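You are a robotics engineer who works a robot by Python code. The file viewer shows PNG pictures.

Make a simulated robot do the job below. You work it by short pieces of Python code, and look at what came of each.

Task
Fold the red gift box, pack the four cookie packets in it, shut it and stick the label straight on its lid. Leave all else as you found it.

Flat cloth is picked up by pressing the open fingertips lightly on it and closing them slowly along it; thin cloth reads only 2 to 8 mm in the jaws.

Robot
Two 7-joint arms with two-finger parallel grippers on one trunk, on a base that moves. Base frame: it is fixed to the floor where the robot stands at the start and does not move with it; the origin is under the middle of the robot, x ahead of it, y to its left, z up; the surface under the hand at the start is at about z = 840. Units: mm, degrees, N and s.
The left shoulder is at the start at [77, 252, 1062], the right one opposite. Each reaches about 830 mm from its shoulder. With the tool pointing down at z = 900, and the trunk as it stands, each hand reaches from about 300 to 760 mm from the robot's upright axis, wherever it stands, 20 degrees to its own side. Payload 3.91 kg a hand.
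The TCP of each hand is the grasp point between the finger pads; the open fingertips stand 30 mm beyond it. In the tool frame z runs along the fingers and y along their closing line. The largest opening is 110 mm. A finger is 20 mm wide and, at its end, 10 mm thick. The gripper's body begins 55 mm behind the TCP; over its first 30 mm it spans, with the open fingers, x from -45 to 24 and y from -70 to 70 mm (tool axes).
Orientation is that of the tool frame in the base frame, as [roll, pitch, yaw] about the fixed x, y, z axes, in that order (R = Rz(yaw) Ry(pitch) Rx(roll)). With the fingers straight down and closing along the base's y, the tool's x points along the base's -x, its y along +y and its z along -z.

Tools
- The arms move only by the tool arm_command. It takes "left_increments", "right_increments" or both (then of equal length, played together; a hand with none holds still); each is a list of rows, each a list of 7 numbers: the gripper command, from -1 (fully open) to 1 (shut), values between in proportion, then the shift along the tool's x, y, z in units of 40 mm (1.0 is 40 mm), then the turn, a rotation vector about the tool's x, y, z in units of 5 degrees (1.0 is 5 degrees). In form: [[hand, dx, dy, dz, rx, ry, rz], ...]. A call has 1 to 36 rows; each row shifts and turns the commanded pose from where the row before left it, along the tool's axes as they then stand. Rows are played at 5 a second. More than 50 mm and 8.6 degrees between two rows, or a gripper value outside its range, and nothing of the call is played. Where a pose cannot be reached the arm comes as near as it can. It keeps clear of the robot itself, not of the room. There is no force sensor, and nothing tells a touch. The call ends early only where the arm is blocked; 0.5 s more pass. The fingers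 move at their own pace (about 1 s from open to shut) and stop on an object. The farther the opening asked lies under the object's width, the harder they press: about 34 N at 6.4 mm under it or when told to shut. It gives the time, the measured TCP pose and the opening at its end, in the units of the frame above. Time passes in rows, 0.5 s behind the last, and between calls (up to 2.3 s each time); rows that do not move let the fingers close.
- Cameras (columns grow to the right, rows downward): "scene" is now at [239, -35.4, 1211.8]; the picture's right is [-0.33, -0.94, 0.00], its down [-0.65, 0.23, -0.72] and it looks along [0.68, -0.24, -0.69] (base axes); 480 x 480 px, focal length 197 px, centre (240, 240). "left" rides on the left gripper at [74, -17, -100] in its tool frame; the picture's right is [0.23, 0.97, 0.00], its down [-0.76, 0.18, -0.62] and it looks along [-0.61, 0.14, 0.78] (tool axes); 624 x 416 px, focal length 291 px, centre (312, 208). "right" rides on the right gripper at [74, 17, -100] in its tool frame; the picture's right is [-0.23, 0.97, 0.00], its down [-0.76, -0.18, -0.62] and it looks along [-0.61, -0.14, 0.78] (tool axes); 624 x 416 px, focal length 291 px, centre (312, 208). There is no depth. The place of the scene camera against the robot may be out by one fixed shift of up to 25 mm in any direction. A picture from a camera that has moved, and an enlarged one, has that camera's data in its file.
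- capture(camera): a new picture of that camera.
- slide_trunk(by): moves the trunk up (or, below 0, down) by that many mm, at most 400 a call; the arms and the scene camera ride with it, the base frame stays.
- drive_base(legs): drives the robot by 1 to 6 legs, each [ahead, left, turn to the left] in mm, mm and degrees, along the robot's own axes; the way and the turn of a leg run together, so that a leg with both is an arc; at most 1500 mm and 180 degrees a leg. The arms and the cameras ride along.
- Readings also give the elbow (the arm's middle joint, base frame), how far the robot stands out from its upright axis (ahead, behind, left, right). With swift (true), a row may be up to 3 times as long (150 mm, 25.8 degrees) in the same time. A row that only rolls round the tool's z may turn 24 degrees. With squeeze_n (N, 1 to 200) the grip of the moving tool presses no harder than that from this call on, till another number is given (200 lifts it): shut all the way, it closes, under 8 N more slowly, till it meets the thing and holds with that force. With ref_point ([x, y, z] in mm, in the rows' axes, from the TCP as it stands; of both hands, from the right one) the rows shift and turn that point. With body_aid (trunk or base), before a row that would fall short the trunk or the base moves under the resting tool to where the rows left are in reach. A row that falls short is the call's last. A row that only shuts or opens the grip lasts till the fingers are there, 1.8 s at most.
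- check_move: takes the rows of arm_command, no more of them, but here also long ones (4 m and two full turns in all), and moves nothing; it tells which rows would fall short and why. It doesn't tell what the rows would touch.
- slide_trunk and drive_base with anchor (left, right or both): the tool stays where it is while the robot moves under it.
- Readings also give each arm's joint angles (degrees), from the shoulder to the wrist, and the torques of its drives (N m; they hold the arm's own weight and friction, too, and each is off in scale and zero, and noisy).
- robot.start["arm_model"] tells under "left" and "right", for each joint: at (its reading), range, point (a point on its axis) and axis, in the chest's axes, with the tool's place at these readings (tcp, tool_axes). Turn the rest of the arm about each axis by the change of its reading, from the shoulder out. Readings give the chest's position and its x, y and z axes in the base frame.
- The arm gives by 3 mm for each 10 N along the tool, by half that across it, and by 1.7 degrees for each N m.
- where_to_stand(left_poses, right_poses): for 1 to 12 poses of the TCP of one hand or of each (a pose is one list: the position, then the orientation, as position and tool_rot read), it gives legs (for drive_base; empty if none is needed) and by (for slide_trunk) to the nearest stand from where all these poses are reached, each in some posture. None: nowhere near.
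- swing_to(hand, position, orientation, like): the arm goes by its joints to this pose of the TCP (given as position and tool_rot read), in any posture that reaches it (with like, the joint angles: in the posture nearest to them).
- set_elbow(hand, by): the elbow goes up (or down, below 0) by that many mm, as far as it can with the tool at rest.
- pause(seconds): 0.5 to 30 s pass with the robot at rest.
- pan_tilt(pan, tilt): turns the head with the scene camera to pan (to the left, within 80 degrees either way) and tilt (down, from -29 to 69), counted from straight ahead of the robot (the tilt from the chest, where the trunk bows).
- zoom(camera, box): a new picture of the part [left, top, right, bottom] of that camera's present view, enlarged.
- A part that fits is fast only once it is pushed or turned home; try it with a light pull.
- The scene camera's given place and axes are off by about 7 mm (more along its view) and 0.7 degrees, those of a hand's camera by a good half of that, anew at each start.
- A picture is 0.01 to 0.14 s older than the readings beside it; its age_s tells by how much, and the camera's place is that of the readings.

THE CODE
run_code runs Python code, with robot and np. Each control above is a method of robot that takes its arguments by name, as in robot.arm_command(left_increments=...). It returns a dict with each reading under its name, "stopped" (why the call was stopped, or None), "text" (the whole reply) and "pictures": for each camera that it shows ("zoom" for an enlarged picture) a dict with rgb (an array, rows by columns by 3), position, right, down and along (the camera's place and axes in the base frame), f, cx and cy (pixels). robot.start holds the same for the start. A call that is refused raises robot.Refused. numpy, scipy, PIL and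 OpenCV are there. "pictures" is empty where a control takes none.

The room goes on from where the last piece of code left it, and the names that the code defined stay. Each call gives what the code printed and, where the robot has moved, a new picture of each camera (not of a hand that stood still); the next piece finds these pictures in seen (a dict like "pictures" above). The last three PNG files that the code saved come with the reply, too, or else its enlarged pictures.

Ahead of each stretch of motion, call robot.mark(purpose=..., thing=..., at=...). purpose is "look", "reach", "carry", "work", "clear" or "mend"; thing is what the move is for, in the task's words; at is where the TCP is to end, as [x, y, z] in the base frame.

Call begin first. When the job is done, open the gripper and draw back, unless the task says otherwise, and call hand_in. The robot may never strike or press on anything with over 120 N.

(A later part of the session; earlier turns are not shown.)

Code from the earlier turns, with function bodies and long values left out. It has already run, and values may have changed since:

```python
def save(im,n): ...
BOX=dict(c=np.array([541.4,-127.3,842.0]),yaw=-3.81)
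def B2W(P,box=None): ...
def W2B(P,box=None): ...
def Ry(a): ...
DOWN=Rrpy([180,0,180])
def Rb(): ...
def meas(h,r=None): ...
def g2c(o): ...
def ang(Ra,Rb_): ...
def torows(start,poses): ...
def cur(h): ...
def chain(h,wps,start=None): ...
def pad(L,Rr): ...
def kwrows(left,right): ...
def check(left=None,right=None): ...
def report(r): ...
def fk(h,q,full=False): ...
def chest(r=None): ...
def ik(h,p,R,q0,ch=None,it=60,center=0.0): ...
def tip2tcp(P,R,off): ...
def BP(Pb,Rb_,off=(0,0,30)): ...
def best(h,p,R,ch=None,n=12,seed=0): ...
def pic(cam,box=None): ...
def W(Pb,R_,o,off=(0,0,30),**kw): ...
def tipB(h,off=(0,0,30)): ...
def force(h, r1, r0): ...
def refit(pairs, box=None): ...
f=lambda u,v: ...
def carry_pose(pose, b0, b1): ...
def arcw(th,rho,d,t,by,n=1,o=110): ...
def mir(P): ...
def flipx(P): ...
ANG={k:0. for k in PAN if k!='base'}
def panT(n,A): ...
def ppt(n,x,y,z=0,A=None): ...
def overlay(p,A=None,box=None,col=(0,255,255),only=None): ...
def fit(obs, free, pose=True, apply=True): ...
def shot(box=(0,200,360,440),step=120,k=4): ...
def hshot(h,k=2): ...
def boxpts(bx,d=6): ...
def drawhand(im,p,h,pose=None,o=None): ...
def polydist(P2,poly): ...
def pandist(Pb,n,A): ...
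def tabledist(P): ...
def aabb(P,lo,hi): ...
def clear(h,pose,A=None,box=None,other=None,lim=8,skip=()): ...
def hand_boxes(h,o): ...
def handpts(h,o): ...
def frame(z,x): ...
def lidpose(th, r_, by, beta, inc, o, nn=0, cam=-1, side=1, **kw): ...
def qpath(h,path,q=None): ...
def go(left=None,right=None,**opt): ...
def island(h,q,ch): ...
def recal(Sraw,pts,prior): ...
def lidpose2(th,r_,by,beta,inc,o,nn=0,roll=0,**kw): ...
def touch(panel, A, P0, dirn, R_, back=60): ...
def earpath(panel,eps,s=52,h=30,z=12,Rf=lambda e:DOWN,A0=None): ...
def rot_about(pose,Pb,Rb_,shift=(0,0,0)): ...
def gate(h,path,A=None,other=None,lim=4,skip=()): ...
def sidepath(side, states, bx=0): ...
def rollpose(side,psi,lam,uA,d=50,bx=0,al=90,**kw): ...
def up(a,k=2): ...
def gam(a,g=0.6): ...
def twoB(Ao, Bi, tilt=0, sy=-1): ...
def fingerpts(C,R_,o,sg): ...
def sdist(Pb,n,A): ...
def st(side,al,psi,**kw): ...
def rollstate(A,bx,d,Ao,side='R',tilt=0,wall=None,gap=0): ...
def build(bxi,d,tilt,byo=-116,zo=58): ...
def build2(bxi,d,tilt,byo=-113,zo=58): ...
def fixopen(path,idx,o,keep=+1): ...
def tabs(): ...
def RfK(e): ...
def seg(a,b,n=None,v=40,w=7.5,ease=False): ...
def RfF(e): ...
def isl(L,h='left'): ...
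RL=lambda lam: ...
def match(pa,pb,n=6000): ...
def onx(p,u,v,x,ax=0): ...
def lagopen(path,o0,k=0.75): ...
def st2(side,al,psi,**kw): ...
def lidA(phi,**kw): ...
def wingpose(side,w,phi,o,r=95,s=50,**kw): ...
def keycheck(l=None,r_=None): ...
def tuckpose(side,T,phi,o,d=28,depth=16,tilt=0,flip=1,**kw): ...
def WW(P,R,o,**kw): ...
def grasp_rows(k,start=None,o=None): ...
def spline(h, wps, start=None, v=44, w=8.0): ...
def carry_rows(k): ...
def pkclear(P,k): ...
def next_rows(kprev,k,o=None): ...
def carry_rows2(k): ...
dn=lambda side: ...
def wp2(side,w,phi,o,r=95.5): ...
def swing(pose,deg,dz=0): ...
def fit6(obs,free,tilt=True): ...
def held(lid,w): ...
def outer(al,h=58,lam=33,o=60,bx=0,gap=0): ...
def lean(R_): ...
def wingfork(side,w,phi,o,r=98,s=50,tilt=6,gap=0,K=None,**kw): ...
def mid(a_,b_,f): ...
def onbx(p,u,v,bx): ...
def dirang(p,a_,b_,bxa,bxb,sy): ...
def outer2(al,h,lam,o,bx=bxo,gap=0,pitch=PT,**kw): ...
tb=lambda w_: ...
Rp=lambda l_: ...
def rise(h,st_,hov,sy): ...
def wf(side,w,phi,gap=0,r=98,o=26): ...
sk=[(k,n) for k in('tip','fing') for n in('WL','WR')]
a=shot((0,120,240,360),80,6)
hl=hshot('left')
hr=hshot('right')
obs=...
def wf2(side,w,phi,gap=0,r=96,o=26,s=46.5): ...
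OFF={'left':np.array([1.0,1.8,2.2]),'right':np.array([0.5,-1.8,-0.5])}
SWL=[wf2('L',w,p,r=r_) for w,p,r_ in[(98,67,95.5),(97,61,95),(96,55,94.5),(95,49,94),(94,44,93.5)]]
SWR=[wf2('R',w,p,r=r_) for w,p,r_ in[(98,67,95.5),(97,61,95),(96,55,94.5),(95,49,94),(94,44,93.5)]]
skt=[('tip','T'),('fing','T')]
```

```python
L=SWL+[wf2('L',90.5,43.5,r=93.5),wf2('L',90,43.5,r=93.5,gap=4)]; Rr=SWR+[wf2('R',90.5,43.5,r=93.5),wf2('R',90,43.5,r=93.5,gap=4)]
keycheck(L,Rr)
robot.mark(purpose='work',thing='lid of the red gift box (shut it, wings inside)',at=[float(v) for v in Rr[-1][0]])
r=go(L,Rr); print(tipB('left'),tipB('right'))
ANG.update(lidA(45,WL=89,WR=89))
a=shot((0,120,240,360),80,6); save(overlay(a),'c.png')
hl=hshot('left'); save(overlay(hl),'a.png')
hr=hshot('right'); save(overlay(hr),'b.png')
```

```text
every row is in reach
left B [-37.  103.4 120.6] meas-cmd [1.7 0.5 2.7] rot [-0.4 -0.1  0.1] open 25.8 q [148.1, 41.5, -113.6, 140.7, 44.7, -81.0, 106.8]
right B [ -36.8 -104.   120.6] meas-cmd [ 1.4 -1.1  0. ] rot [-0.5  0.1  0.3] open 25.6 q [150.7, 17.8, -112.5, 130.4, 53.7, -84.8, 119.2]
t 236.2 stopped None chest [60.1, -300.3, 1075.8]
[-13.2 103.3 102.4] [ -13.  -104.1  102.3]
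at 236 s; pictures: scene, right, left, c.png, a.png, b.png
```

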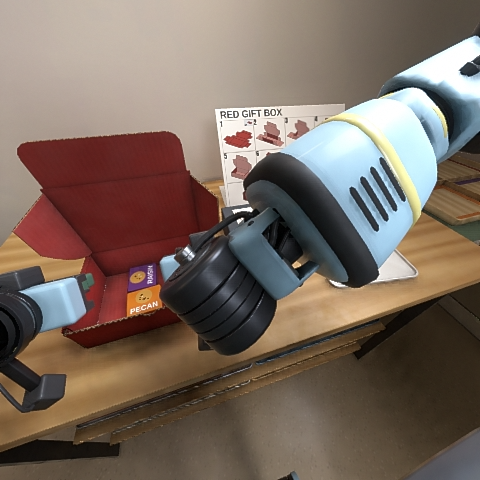

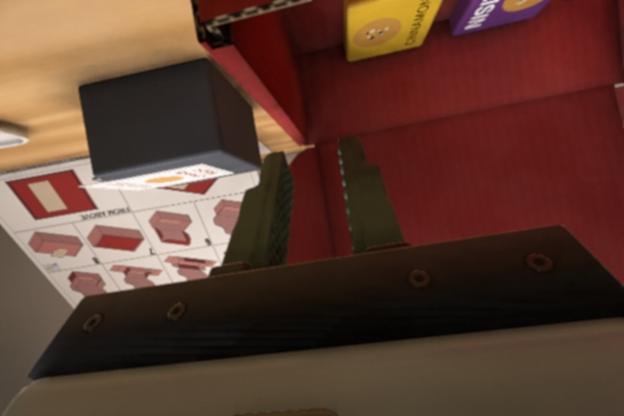

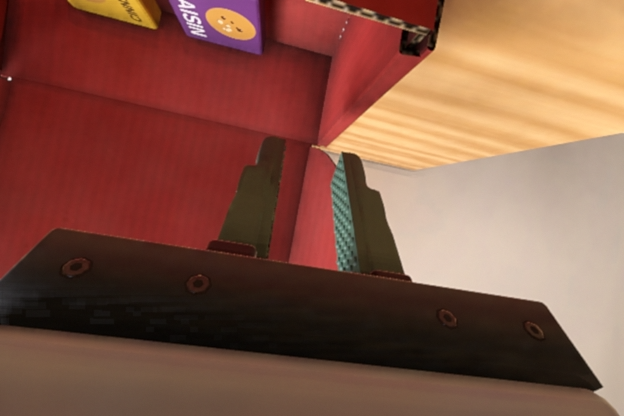

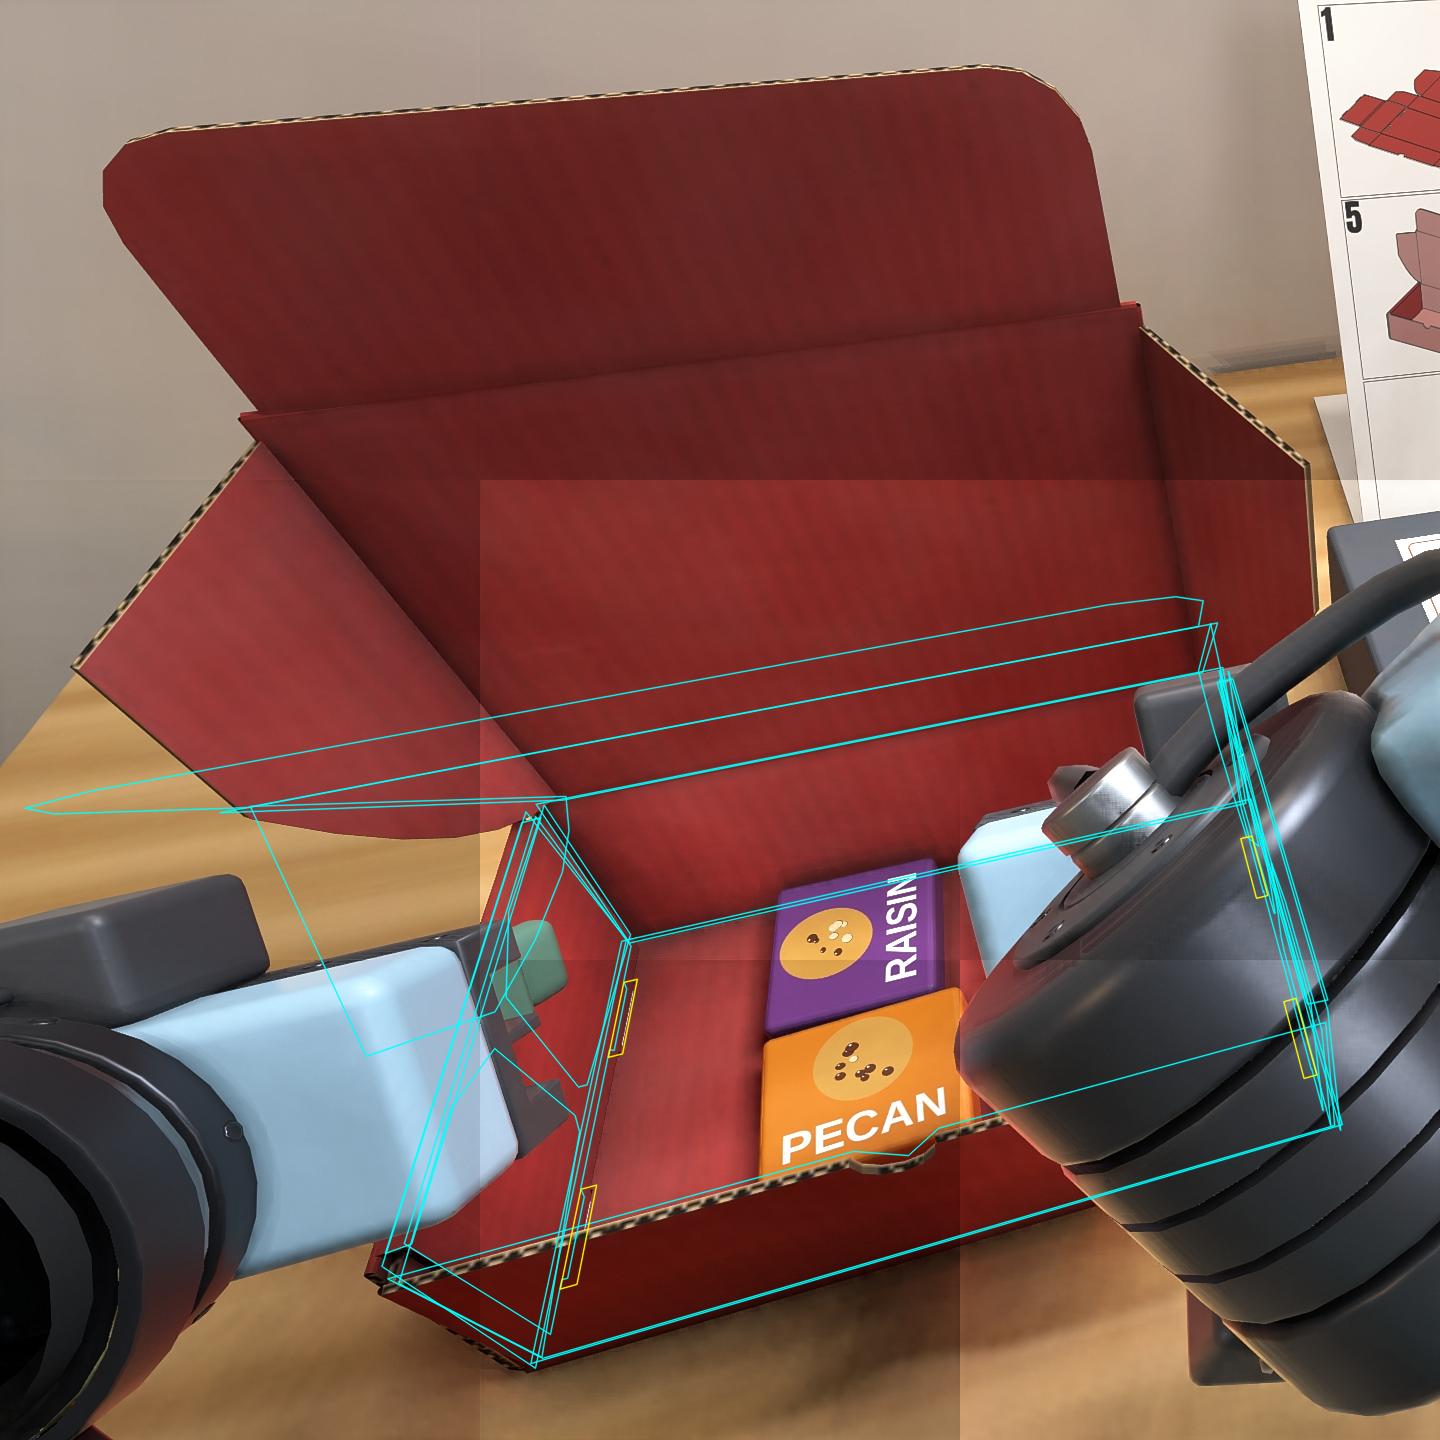

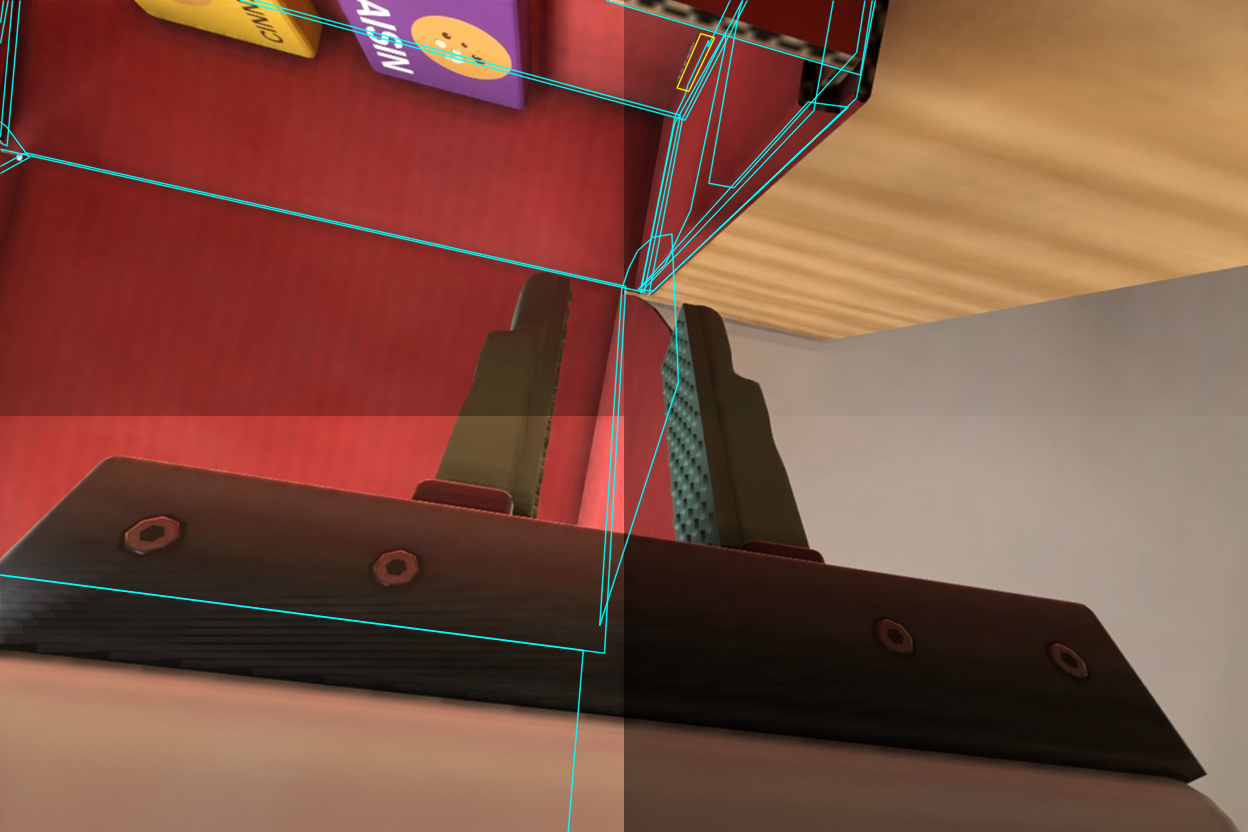

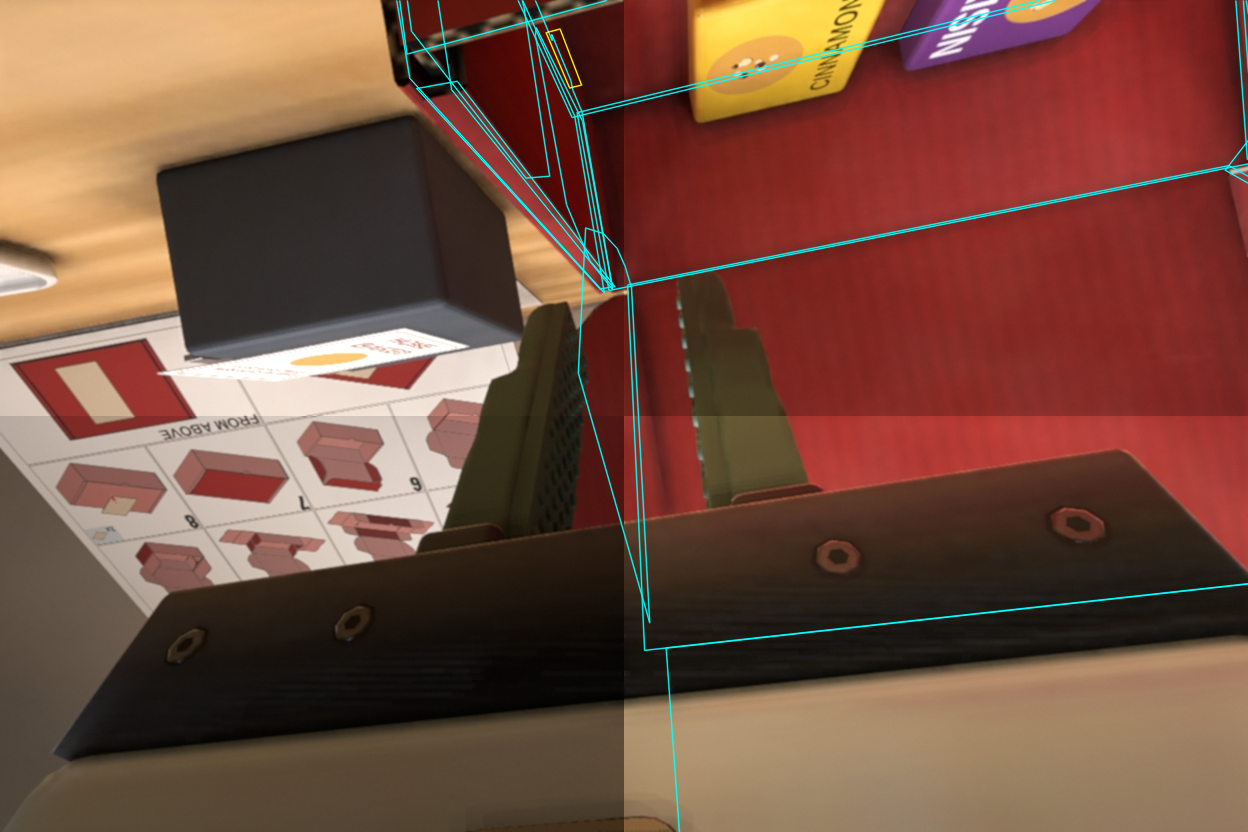

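```python
ANG.update(K=85,lid=8,WL=53,WR=53)
obs=[(a,'OL',-80.3,196.8,365,1274,-2.7),(a,'OL',-80.3,123,526,1372,-2.7),(a,'F',-151.8,120.5,380,1293,-2.7),(a,'F',-151.8,-11,935,1143,-2.7),(a,'base',79,114.5,638,942),
(a,'lid',305,112.4,239,418),(a,'lid',305,-112.4,1141,305),(a,'WL',276.4,175.7,78,669),(a,'WR',276.4,-175.7,1305,466),(a,'WL',219.2,175.7,245,815),
(hl,'F',-151.8,120.5,862,66),(hr,'F',-151.8,-120.5,405,52),(hl,'base',79,114.5,666,113),(hl,'lid',151.5,112,623,288),(hr,'lid',151.5,-112,632,285)]
fit(obs,['lid','F','WL','WR'],apply=True); print(BOX,ANG)
save(overlay(a),'c.png')
z3=pic('left',(385,15,455,65)); save(gam(z3['rgb'],0.35),'a.png')
z5=pic('right',(185,5,255,55)); save(gam(z5['rgb'],0.35),'b.png')
```

```text
dpose [-0.7  0.6  0.2] {'lid': 8.7, 'F': 85.5, 'WL': 53.8, 'WR': 53.5} res mm [0.4 1.  0.6 0.8 2.  1.2 1.  0.7 0.4 0.7 0.8 0.3 0.7 1.7 0.6]
{'c': array([ 519.35, -250.9 ,  842.3 ]), 'yaw': np.float64(-0.926864501796572)} {'F': np.float64(85.48769003594386), 'K': 85, 'lid': np.float64(8.673657470935746), 'T': 0, 'WL': np.float64(53.80958246716458), 'WR': np.float64(53.47639708678123), 'KL': 90, 'KR': 90, 'FL': 90, 'FR': 90, 'OL': 90, 'SL': 83, 'IL': 97, 'OR': 90, 'SR': 87, 'IR': 93}
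at 236 s; pictures: c.png, a.png, b.png
```

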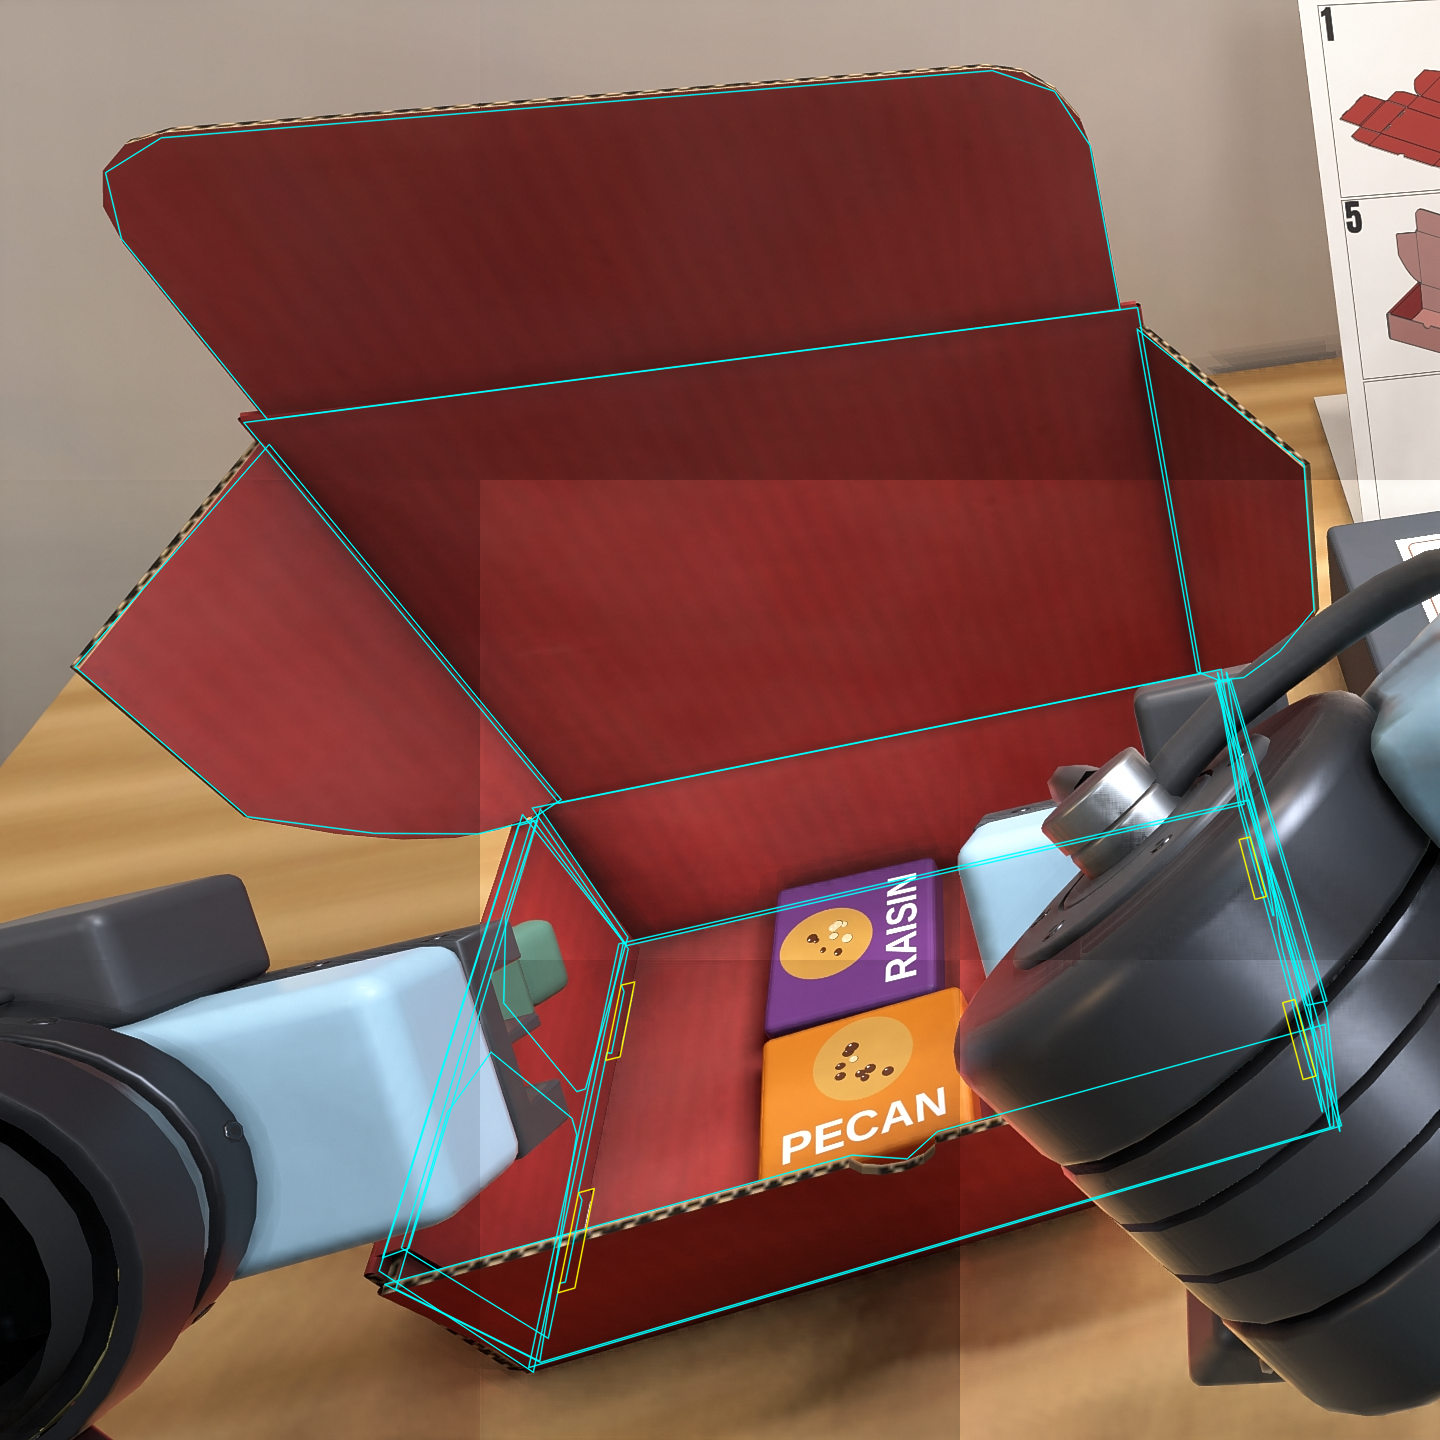

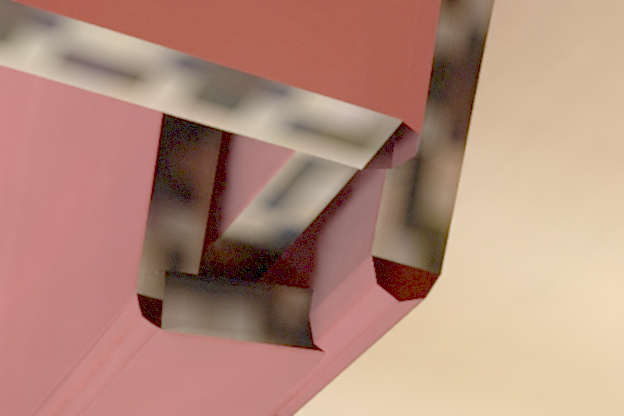

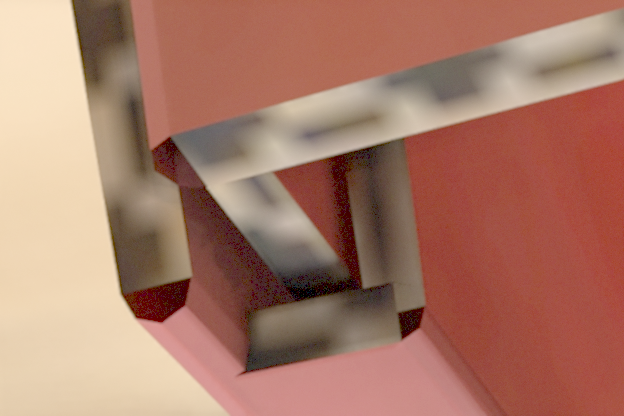

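```python
print(dirang(z3,(323,351),(163,329),-76,-76,1)[0],dirang(z5,(242,374),(401,340),-76,-76,-1)[0])
OFF={'left':np.array([1.0,1.5,2.4]),'right':np.array([1.0,-1.3,-0.5])}
def wp(w,phi,o,r=98,s=47):   # left hand centred on its wing
    p,R,o_=wingfork('L',w,phi,o,r=r,s=s,gap=o/2-1.35)[:3]; return (p-OFF['left'],R,o_)
def tk(T,phi,o,d=43,depth=16,tilt=12,db=0):
    p,R,o_=tuckpose('R',T,phi,o,d=d,depth=depth,tilt=tilt,flip=-1)[:3]; return (p-OFF['right']+[db,0,0],R,o_)
def lt(phi,gap=0,r=92,y=30,pitch=0,db=0):   # left tips' front edge on the lid top
    A_=lidA(phi); R_=Ry(pitch)@DOWN
    p,R,o_=W(ppt('lid',151.5+r,y,-2.7-gap,A_)-R_[:,0]*10,R_,0)[:3]; return (p-OFF['left']+[db,0,0],R,o_)
ph0=86.3
cL,cR=cur('left'),cur('right')
aL=wp(53.8,ph0,16,s=84); aR=wf2('R',53.5,ph0,gap=9,r=98,s=84)
L=spline('left',[WW(B2W((-14,128,138)),mid(cL[1],aL[1],0.55),18),aL],v=40,w=8.2)+[wp(53.8,ph0,16,s=64),wp(53.8,ph0,16),wp(53.8,ph0,0)]
Rr=spline('right',[WW(B2W((-14,-128,138)),mid(cR[1],aR[1],0.55),26),aR],v=40,w=8.2)+[wf2('R',53.5,ph0,gap=7,r=98,s=64),wf2('R',53.5,ph0,gap=3,r=98,s=47),wf2('R',53.5,ph0,gap=3,r=98,s=47)]
print(len(L),len(Rr)); gate('left',L[:-1],lim=5); gate('right',Rr[:-2],lim=5)
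FW=[(58,87.5),(64,90),(70,92),(77,92.5),(84,92),(90.5,91),(96,89)]
FL_=[wp(w,p,0) for w,p in FW]; FR_=[wf2('R',w+1,p,r=98,s=47) for w,p in FW]
SW=[(96,83),(96,76.5),(96,70),(95,63),(93,56.5),(91,50)]
SL_=[wp(w,p,0) for w,p in SW]; SR_=[wf2('R',w+1,p,r=98,s=47) for w,p in SW]
keycheck(L+FL_+SL_,Rr+FR_+SR_)
keyR=[aR,FR_[-1],SR_[-1],wf2('R',90,50,gap=5,r=145,s=40),tk(0,50,22,depth=-25),tk(0,50,0),tk(45,42,0),tk(97,30,0),tk(96,22.5,0),tk(91,22.5,7,depth=-20)]
keyL=[aL,FL_[-1],SL_[-1],SL_[-1],SL_[-1],SL_[-1],lt(42),lt(30),lt(22.5),lt(0)]
keycheck(keyL,keyR)
for T,phi in[(0,50),(45,42),(97,30),(96,22.5)]:
    A_=lidA(phi,T=T,WL=90,WR=90); print(T,phi,tb(tk(T,phi,3)),clear('right',tk(T,phi,3),A_,lim=10,skip=skt,other=lt(phi)),clear('left',lt(phi),A_,lim=12,skip=[('tip','lid')]),np.round(ppt('T',372,0,-2.7,A_),1))
```

```text
172.64803953900844 177.7166641448877
10 10
left 7 {'tip-WL': 4.7, 'fing-WL': 4.7}
left 8 {'tip-WL': 4.7, 'fing-WL': 4.7}
    every row is in reach
    every row is in reach
0 50 [-41.8 -90.  222.4] {} {} [-55.1   0.  241.2]
45 42 [-72.7 -90.  172.5] {} {} [-95.8   0.  172.1]
97 30 [-65.7 -90.  109. ] {'tip-WR': 2.5, 'fing-WR': 0.0} {} [-75.4   0.   87. ]
96 22.5 [-70.  -90.   89.3] {'tip-WR': 2.9, 'tip-SR': 6.8, 'tip-IR': 8.1, 'fing-WR': 0.0, 'fing-OR': 8.3, 'fing-SR': 5.4, 'fing-IR': 7.1} {} [-77.2   0.   66.2]
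at 236 s; pictures: scene
```

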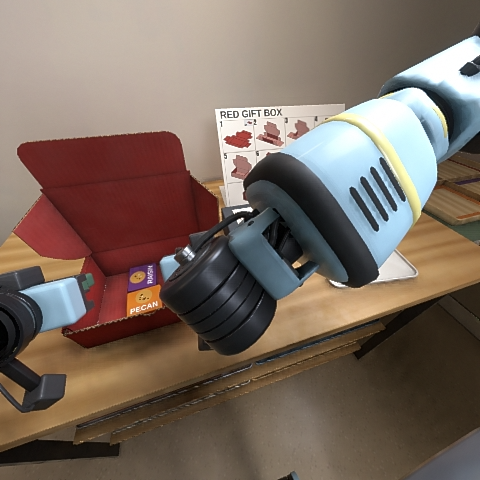

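```python
robot.mark(purpose='mend',thing='wings of the lid of the red gift box (fold in again)',at=[float(v) for v in FR_[-1][0]])
r=go(L+FL_,Rr+FR_); print(tipB('left'),tipB('right'),r['left_joint torques'],r['right_joint torques'])
ANG.update(lidA(89,WL=96,WR=96))
a=shot((0,120,240,360),80,6); save(overlay(a),'c.png')
hl=hshot('left'); save(overlay(hl),'a.png')
hr=hshot('right'); save(overlay(hr),'b.png')
```

```text
left B [ 31.4 106.6 198.1] meas-cmd [-0.8  1.   2.3] rot [-0.2  0.1  0.3] open 1.9 q [153.0, 30.9, -105.7, 91.1, 110.1, -87.2, 62.3]
right B [ 33.9 -92.9 197.3] meas-cmd [ 0.2  0.5 -1.4] rot [-0.4  0.2  0.3] open 25.7 q [149.6, 14.1, -101.2, 80.9, 110.3, -88.7, 71.9]
t 240.6 stopped None chest [60.0, -300.2, 1075.9]
[ 35.  106.9 168.3] [ 37.4 -93.4 167.5] [26.68, -1.67, 6.62, -4.35, 0.27, 0.12, 0.03] [18.91, 1.46, 7.7, -3.65, 0.0, 0.21, 0.0]
at 241 s; pictures: scene, right, left, c.png, a.png, b.png
```

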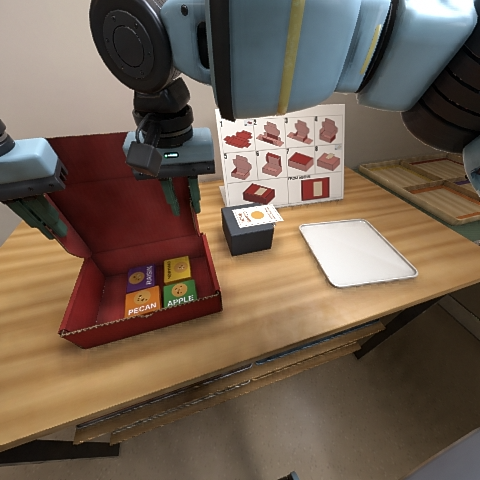

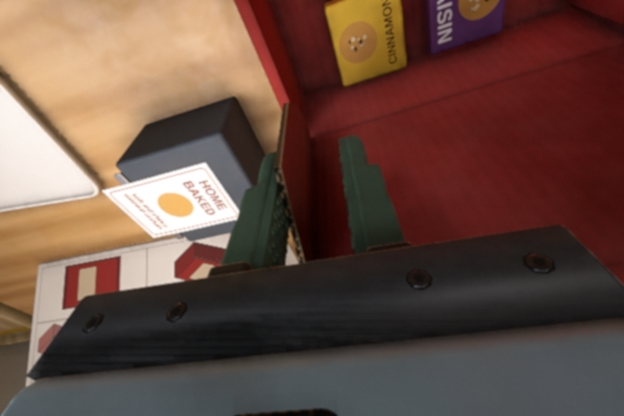

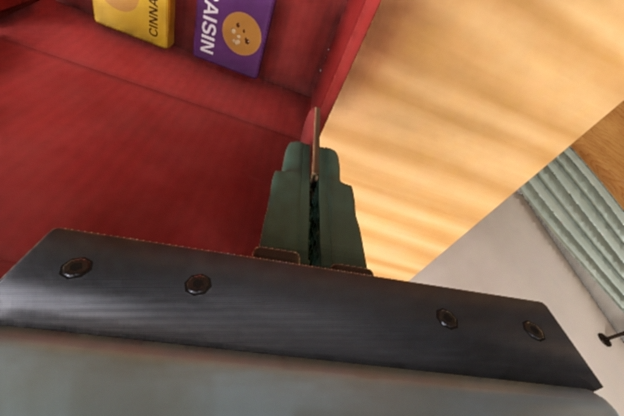

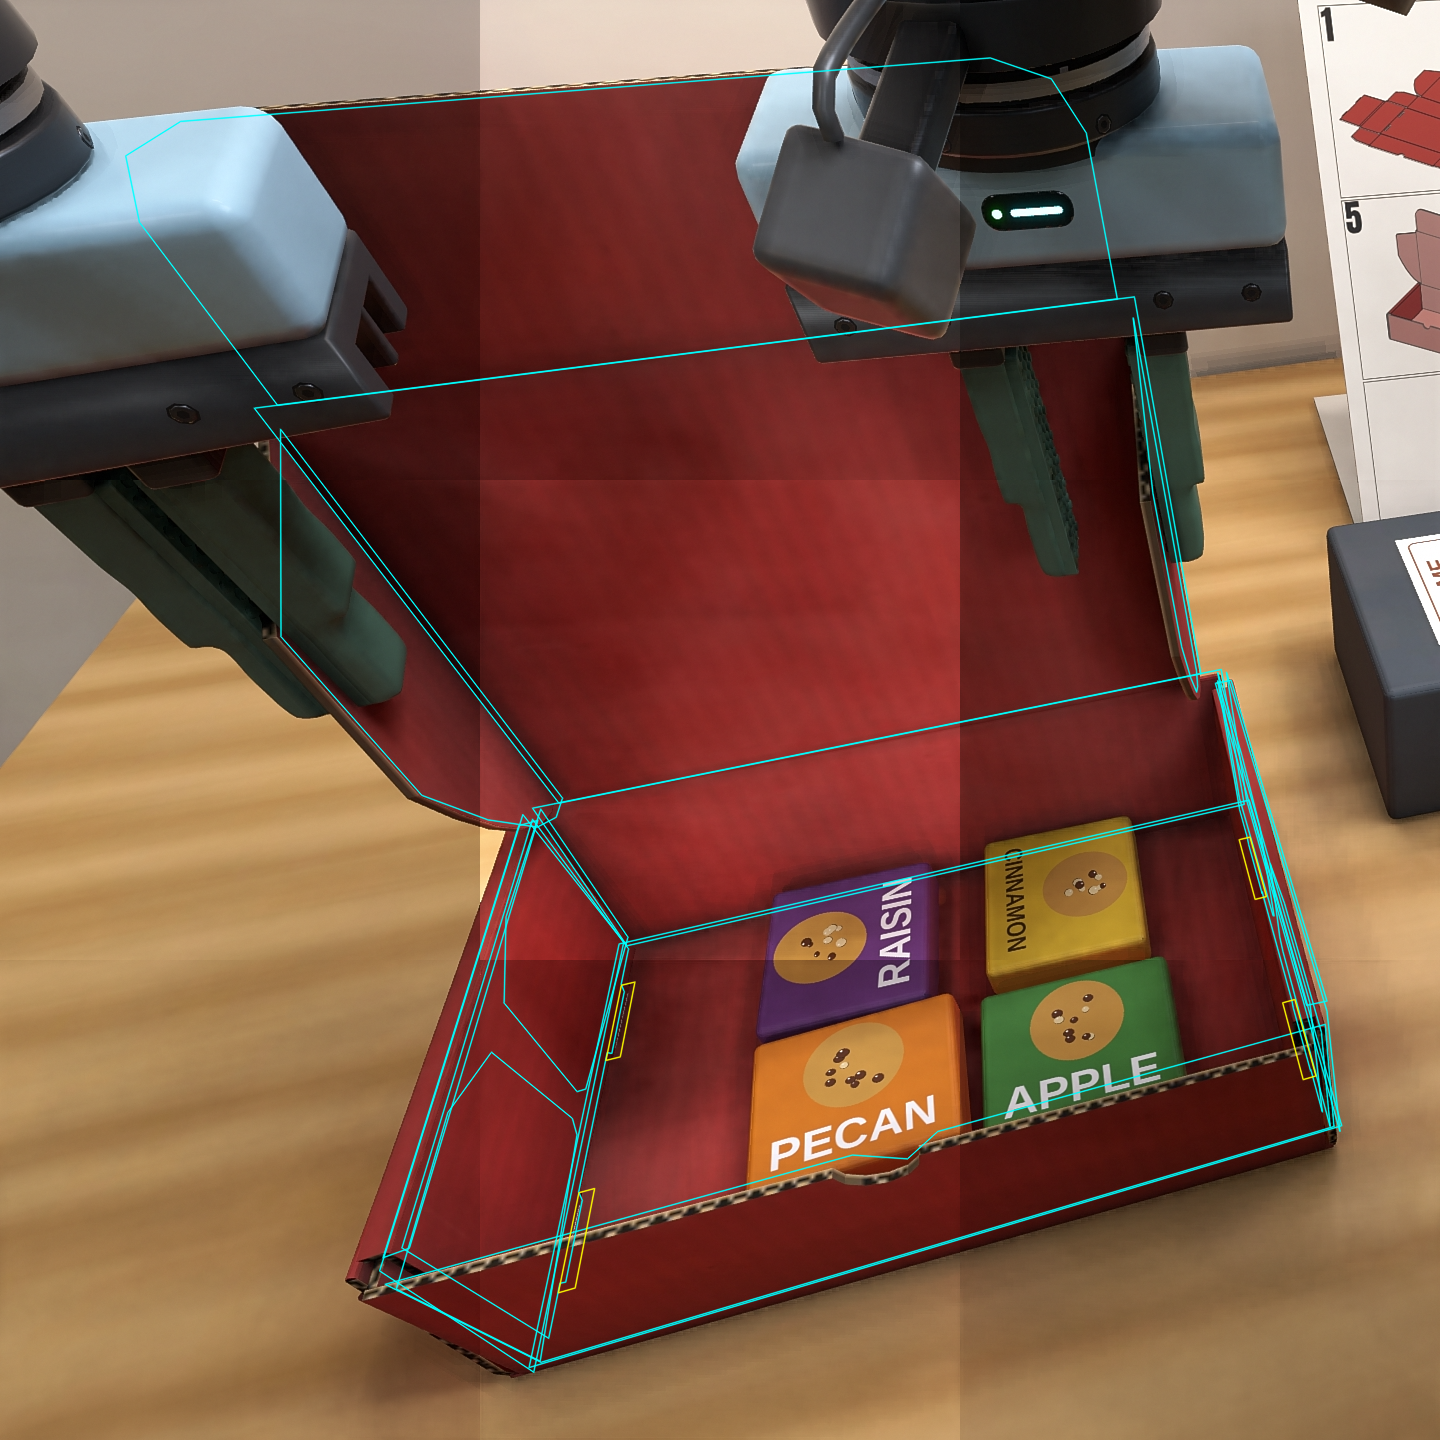

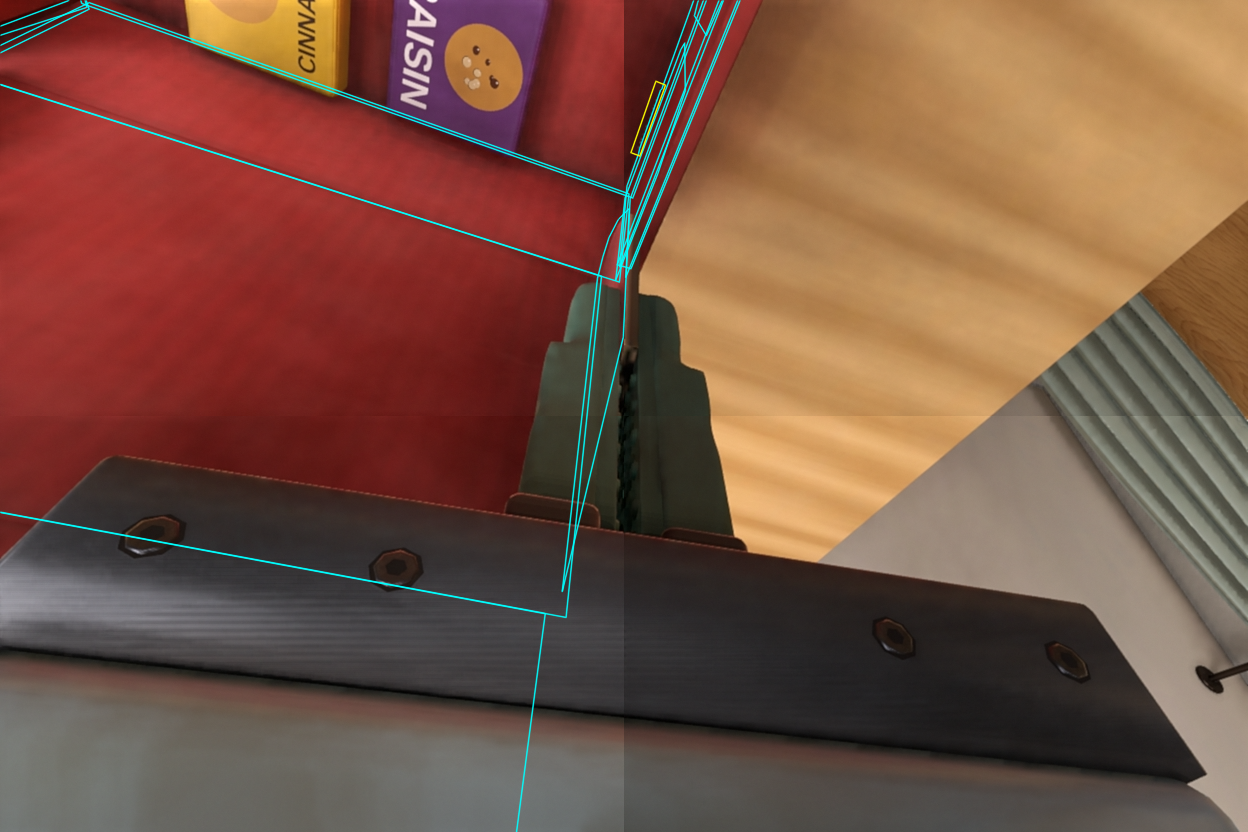

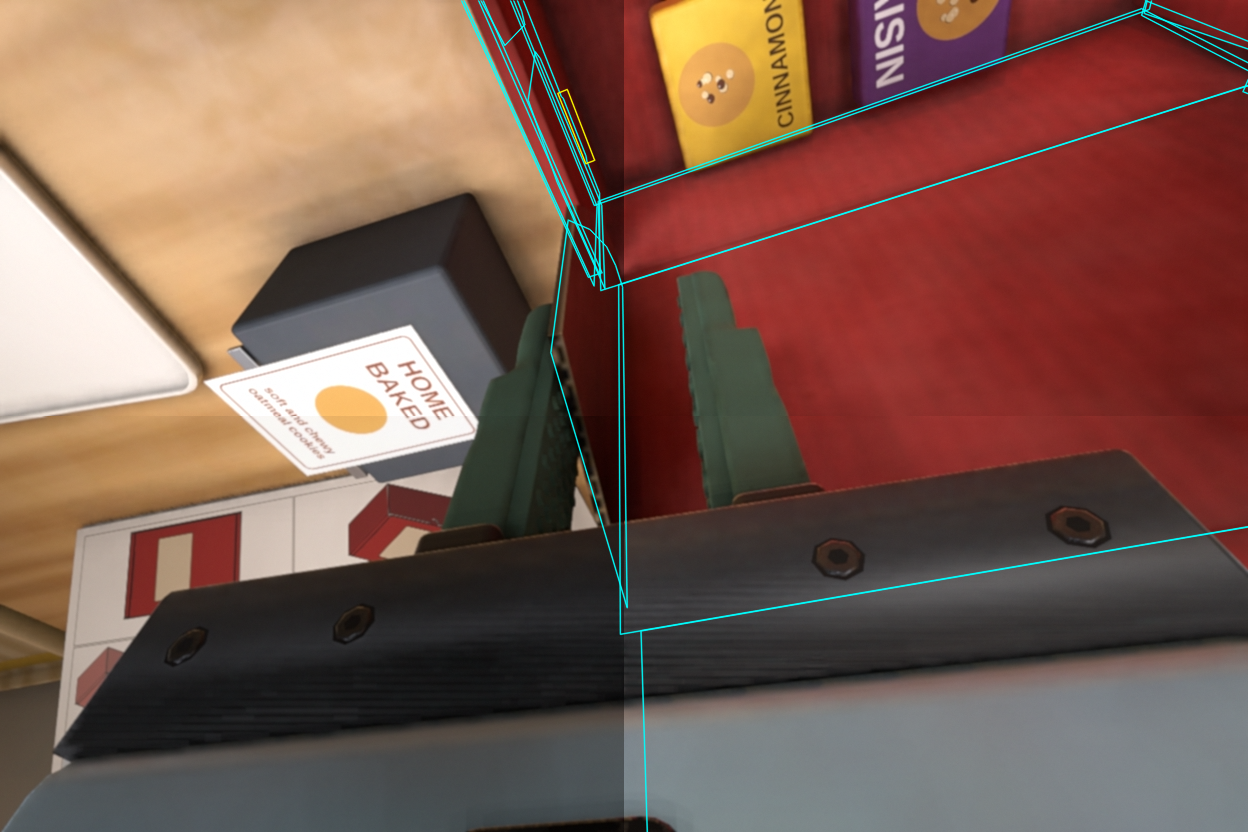

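```python
obs=[(a,'OL',-80.3,196.8,346,1281,-2.7),(a,'OL',-80.3,123,514,1377,-2.7),(a,'F',-151.8,120.5,362,1299,-2.7),(a,'F',-151.8,-11,919,1153,-2.7),(a,'OR',-80.3,-123,1336,1146,-2.7),(a,'OR',-80.3,-196.8,1326,1026,-2.7),
(a,'WL',276.4,175.7,273,636),(a,'WL',219.2,175.7,414,797),(a,'WR',276.4,-175.7,1141,501),(a,'WR',219.2,-175.7,1172,655),
(hl,'WL',276.4,175.7,625,349),(hl,'WL',219.2,175.7,630,215),(hr,'WR',276.4,-175.7,565,338),(hr,'WR',219.2,-175.7,576,206),(hr,'lid',151.5,-112,622,280)]
c6,y6,A6=fit6(obs,['lid','F','WL','WR'])
c6,y6,A6=fit6(obs,['lid','F','WL','WR'],tilt=False)
```

```text
c [ 518.7 -247.6  841.7] yaw -2.0 roll,pitch [-0.1 -0.6] {'lid': 5.2, 'F': 85.8, 'WL': 97.6, 'WR': 96.4} res [0.9 1.4 0.6 0.3 1.  1.  0.4 0.9 0.6 0.4 1.  0.9 0.5 0.1 1.4]
corner heights [-1.7, -1.2, -0.0, 0.5]
c [ 517.8 -247.9  842.3] yaw -2.0 roll,pitch [-0. -0.] {'lid': 5.7, 'F': 85.3, 'WL': 97.0, 'WR': 97.0} res [0.9 2.1 0.2 0.5 1.  0.7 0.5 0.9 0.5 0.3 1.  0.9 0.5 0.1 1.5]
corner heights [-0.0, -0.0, -0.0, 0.0]
at 241 s; pictures: none, as the robot has not moved
```

```python
BOX['c'][:2]=c6[:2]; BOX['yaw']=y6; ANG.update({k:A6[k] for k in('lid','F','WL','WR')})
def ride(pose,n,A0,A1,o=None):
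    # a hand pose that rides with panel n from state A0 to A1
    R0,t0=panT(n,A0); R1,t1=panT(n,A1); D=R1@R0.T
    pb=W2B(pose[0]); return (B2W(D@(pb-t0)+t1),Rb()@D@Rb().T@pose[1],pose[2] if o is None else o)
A0=dict(ANG); cL,cR=cur('left'),cur('right')
SW=[(97,83),(97,76.5),(96.5,70),(95.5,63),(93.5,56.5),(91,50)]
SL_=[ride(cL,'WL',A0,lidA(p,WL=w)) for w,p in SW]; SR_=[ride(cR,'WR',A0,lidA(p,WR=w)) for w,p in SW]
robot.mark(purpose='work',thing='lid of the red gift box (shut it, wings inside)',at=[float(v) for v in SR_[-1][0]])
r=go(SL_,SR_); print(tipB('left'),tipB('right'),r['left_joint torques'],r['right_joint torques'])
ANG.update(lidA(50,WL=91,WR=91))
a=shot((0,120,240,360),80,6); save(overlay(a),'c.png')
hl=hshot('left'); save(overlay(hl),'a.png')
hr=hshot('right'); save(overlay(hr),'b.png')
```

```text
left B [-35.6 108.8 136. ] meas-cmd [-0.3  0.1  2.6] rot [-0.3  0.3  0.1] open 1.9 q [148.6, 45.5, -107.1, 137.7, 57.0, -79.2, 97.3]
right B [ -33.7 -102.1  138.1] meas-cmd [ 0.2 -1.4 -0.2] rot [-0.2  0.   0.4] open 25.6 q [151.9, 19.2, -107.5, 126.6, 63.8, -83.0, 112.6]
t 242.3 stopped None chest [59.3, -300.8, 1072.3]
[-14.  108.8 115.2] [ -12.  -102.   117.4] [18.85, -0.55, 5.78, -2.05, -0.54, 0.05, -0.06] [14.11, 0.34, 7.83, -3.74, -0.66, -0.1, 0.02]
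at 242 s; pictures: scene, right, left, c.png, a.png, b.png
```

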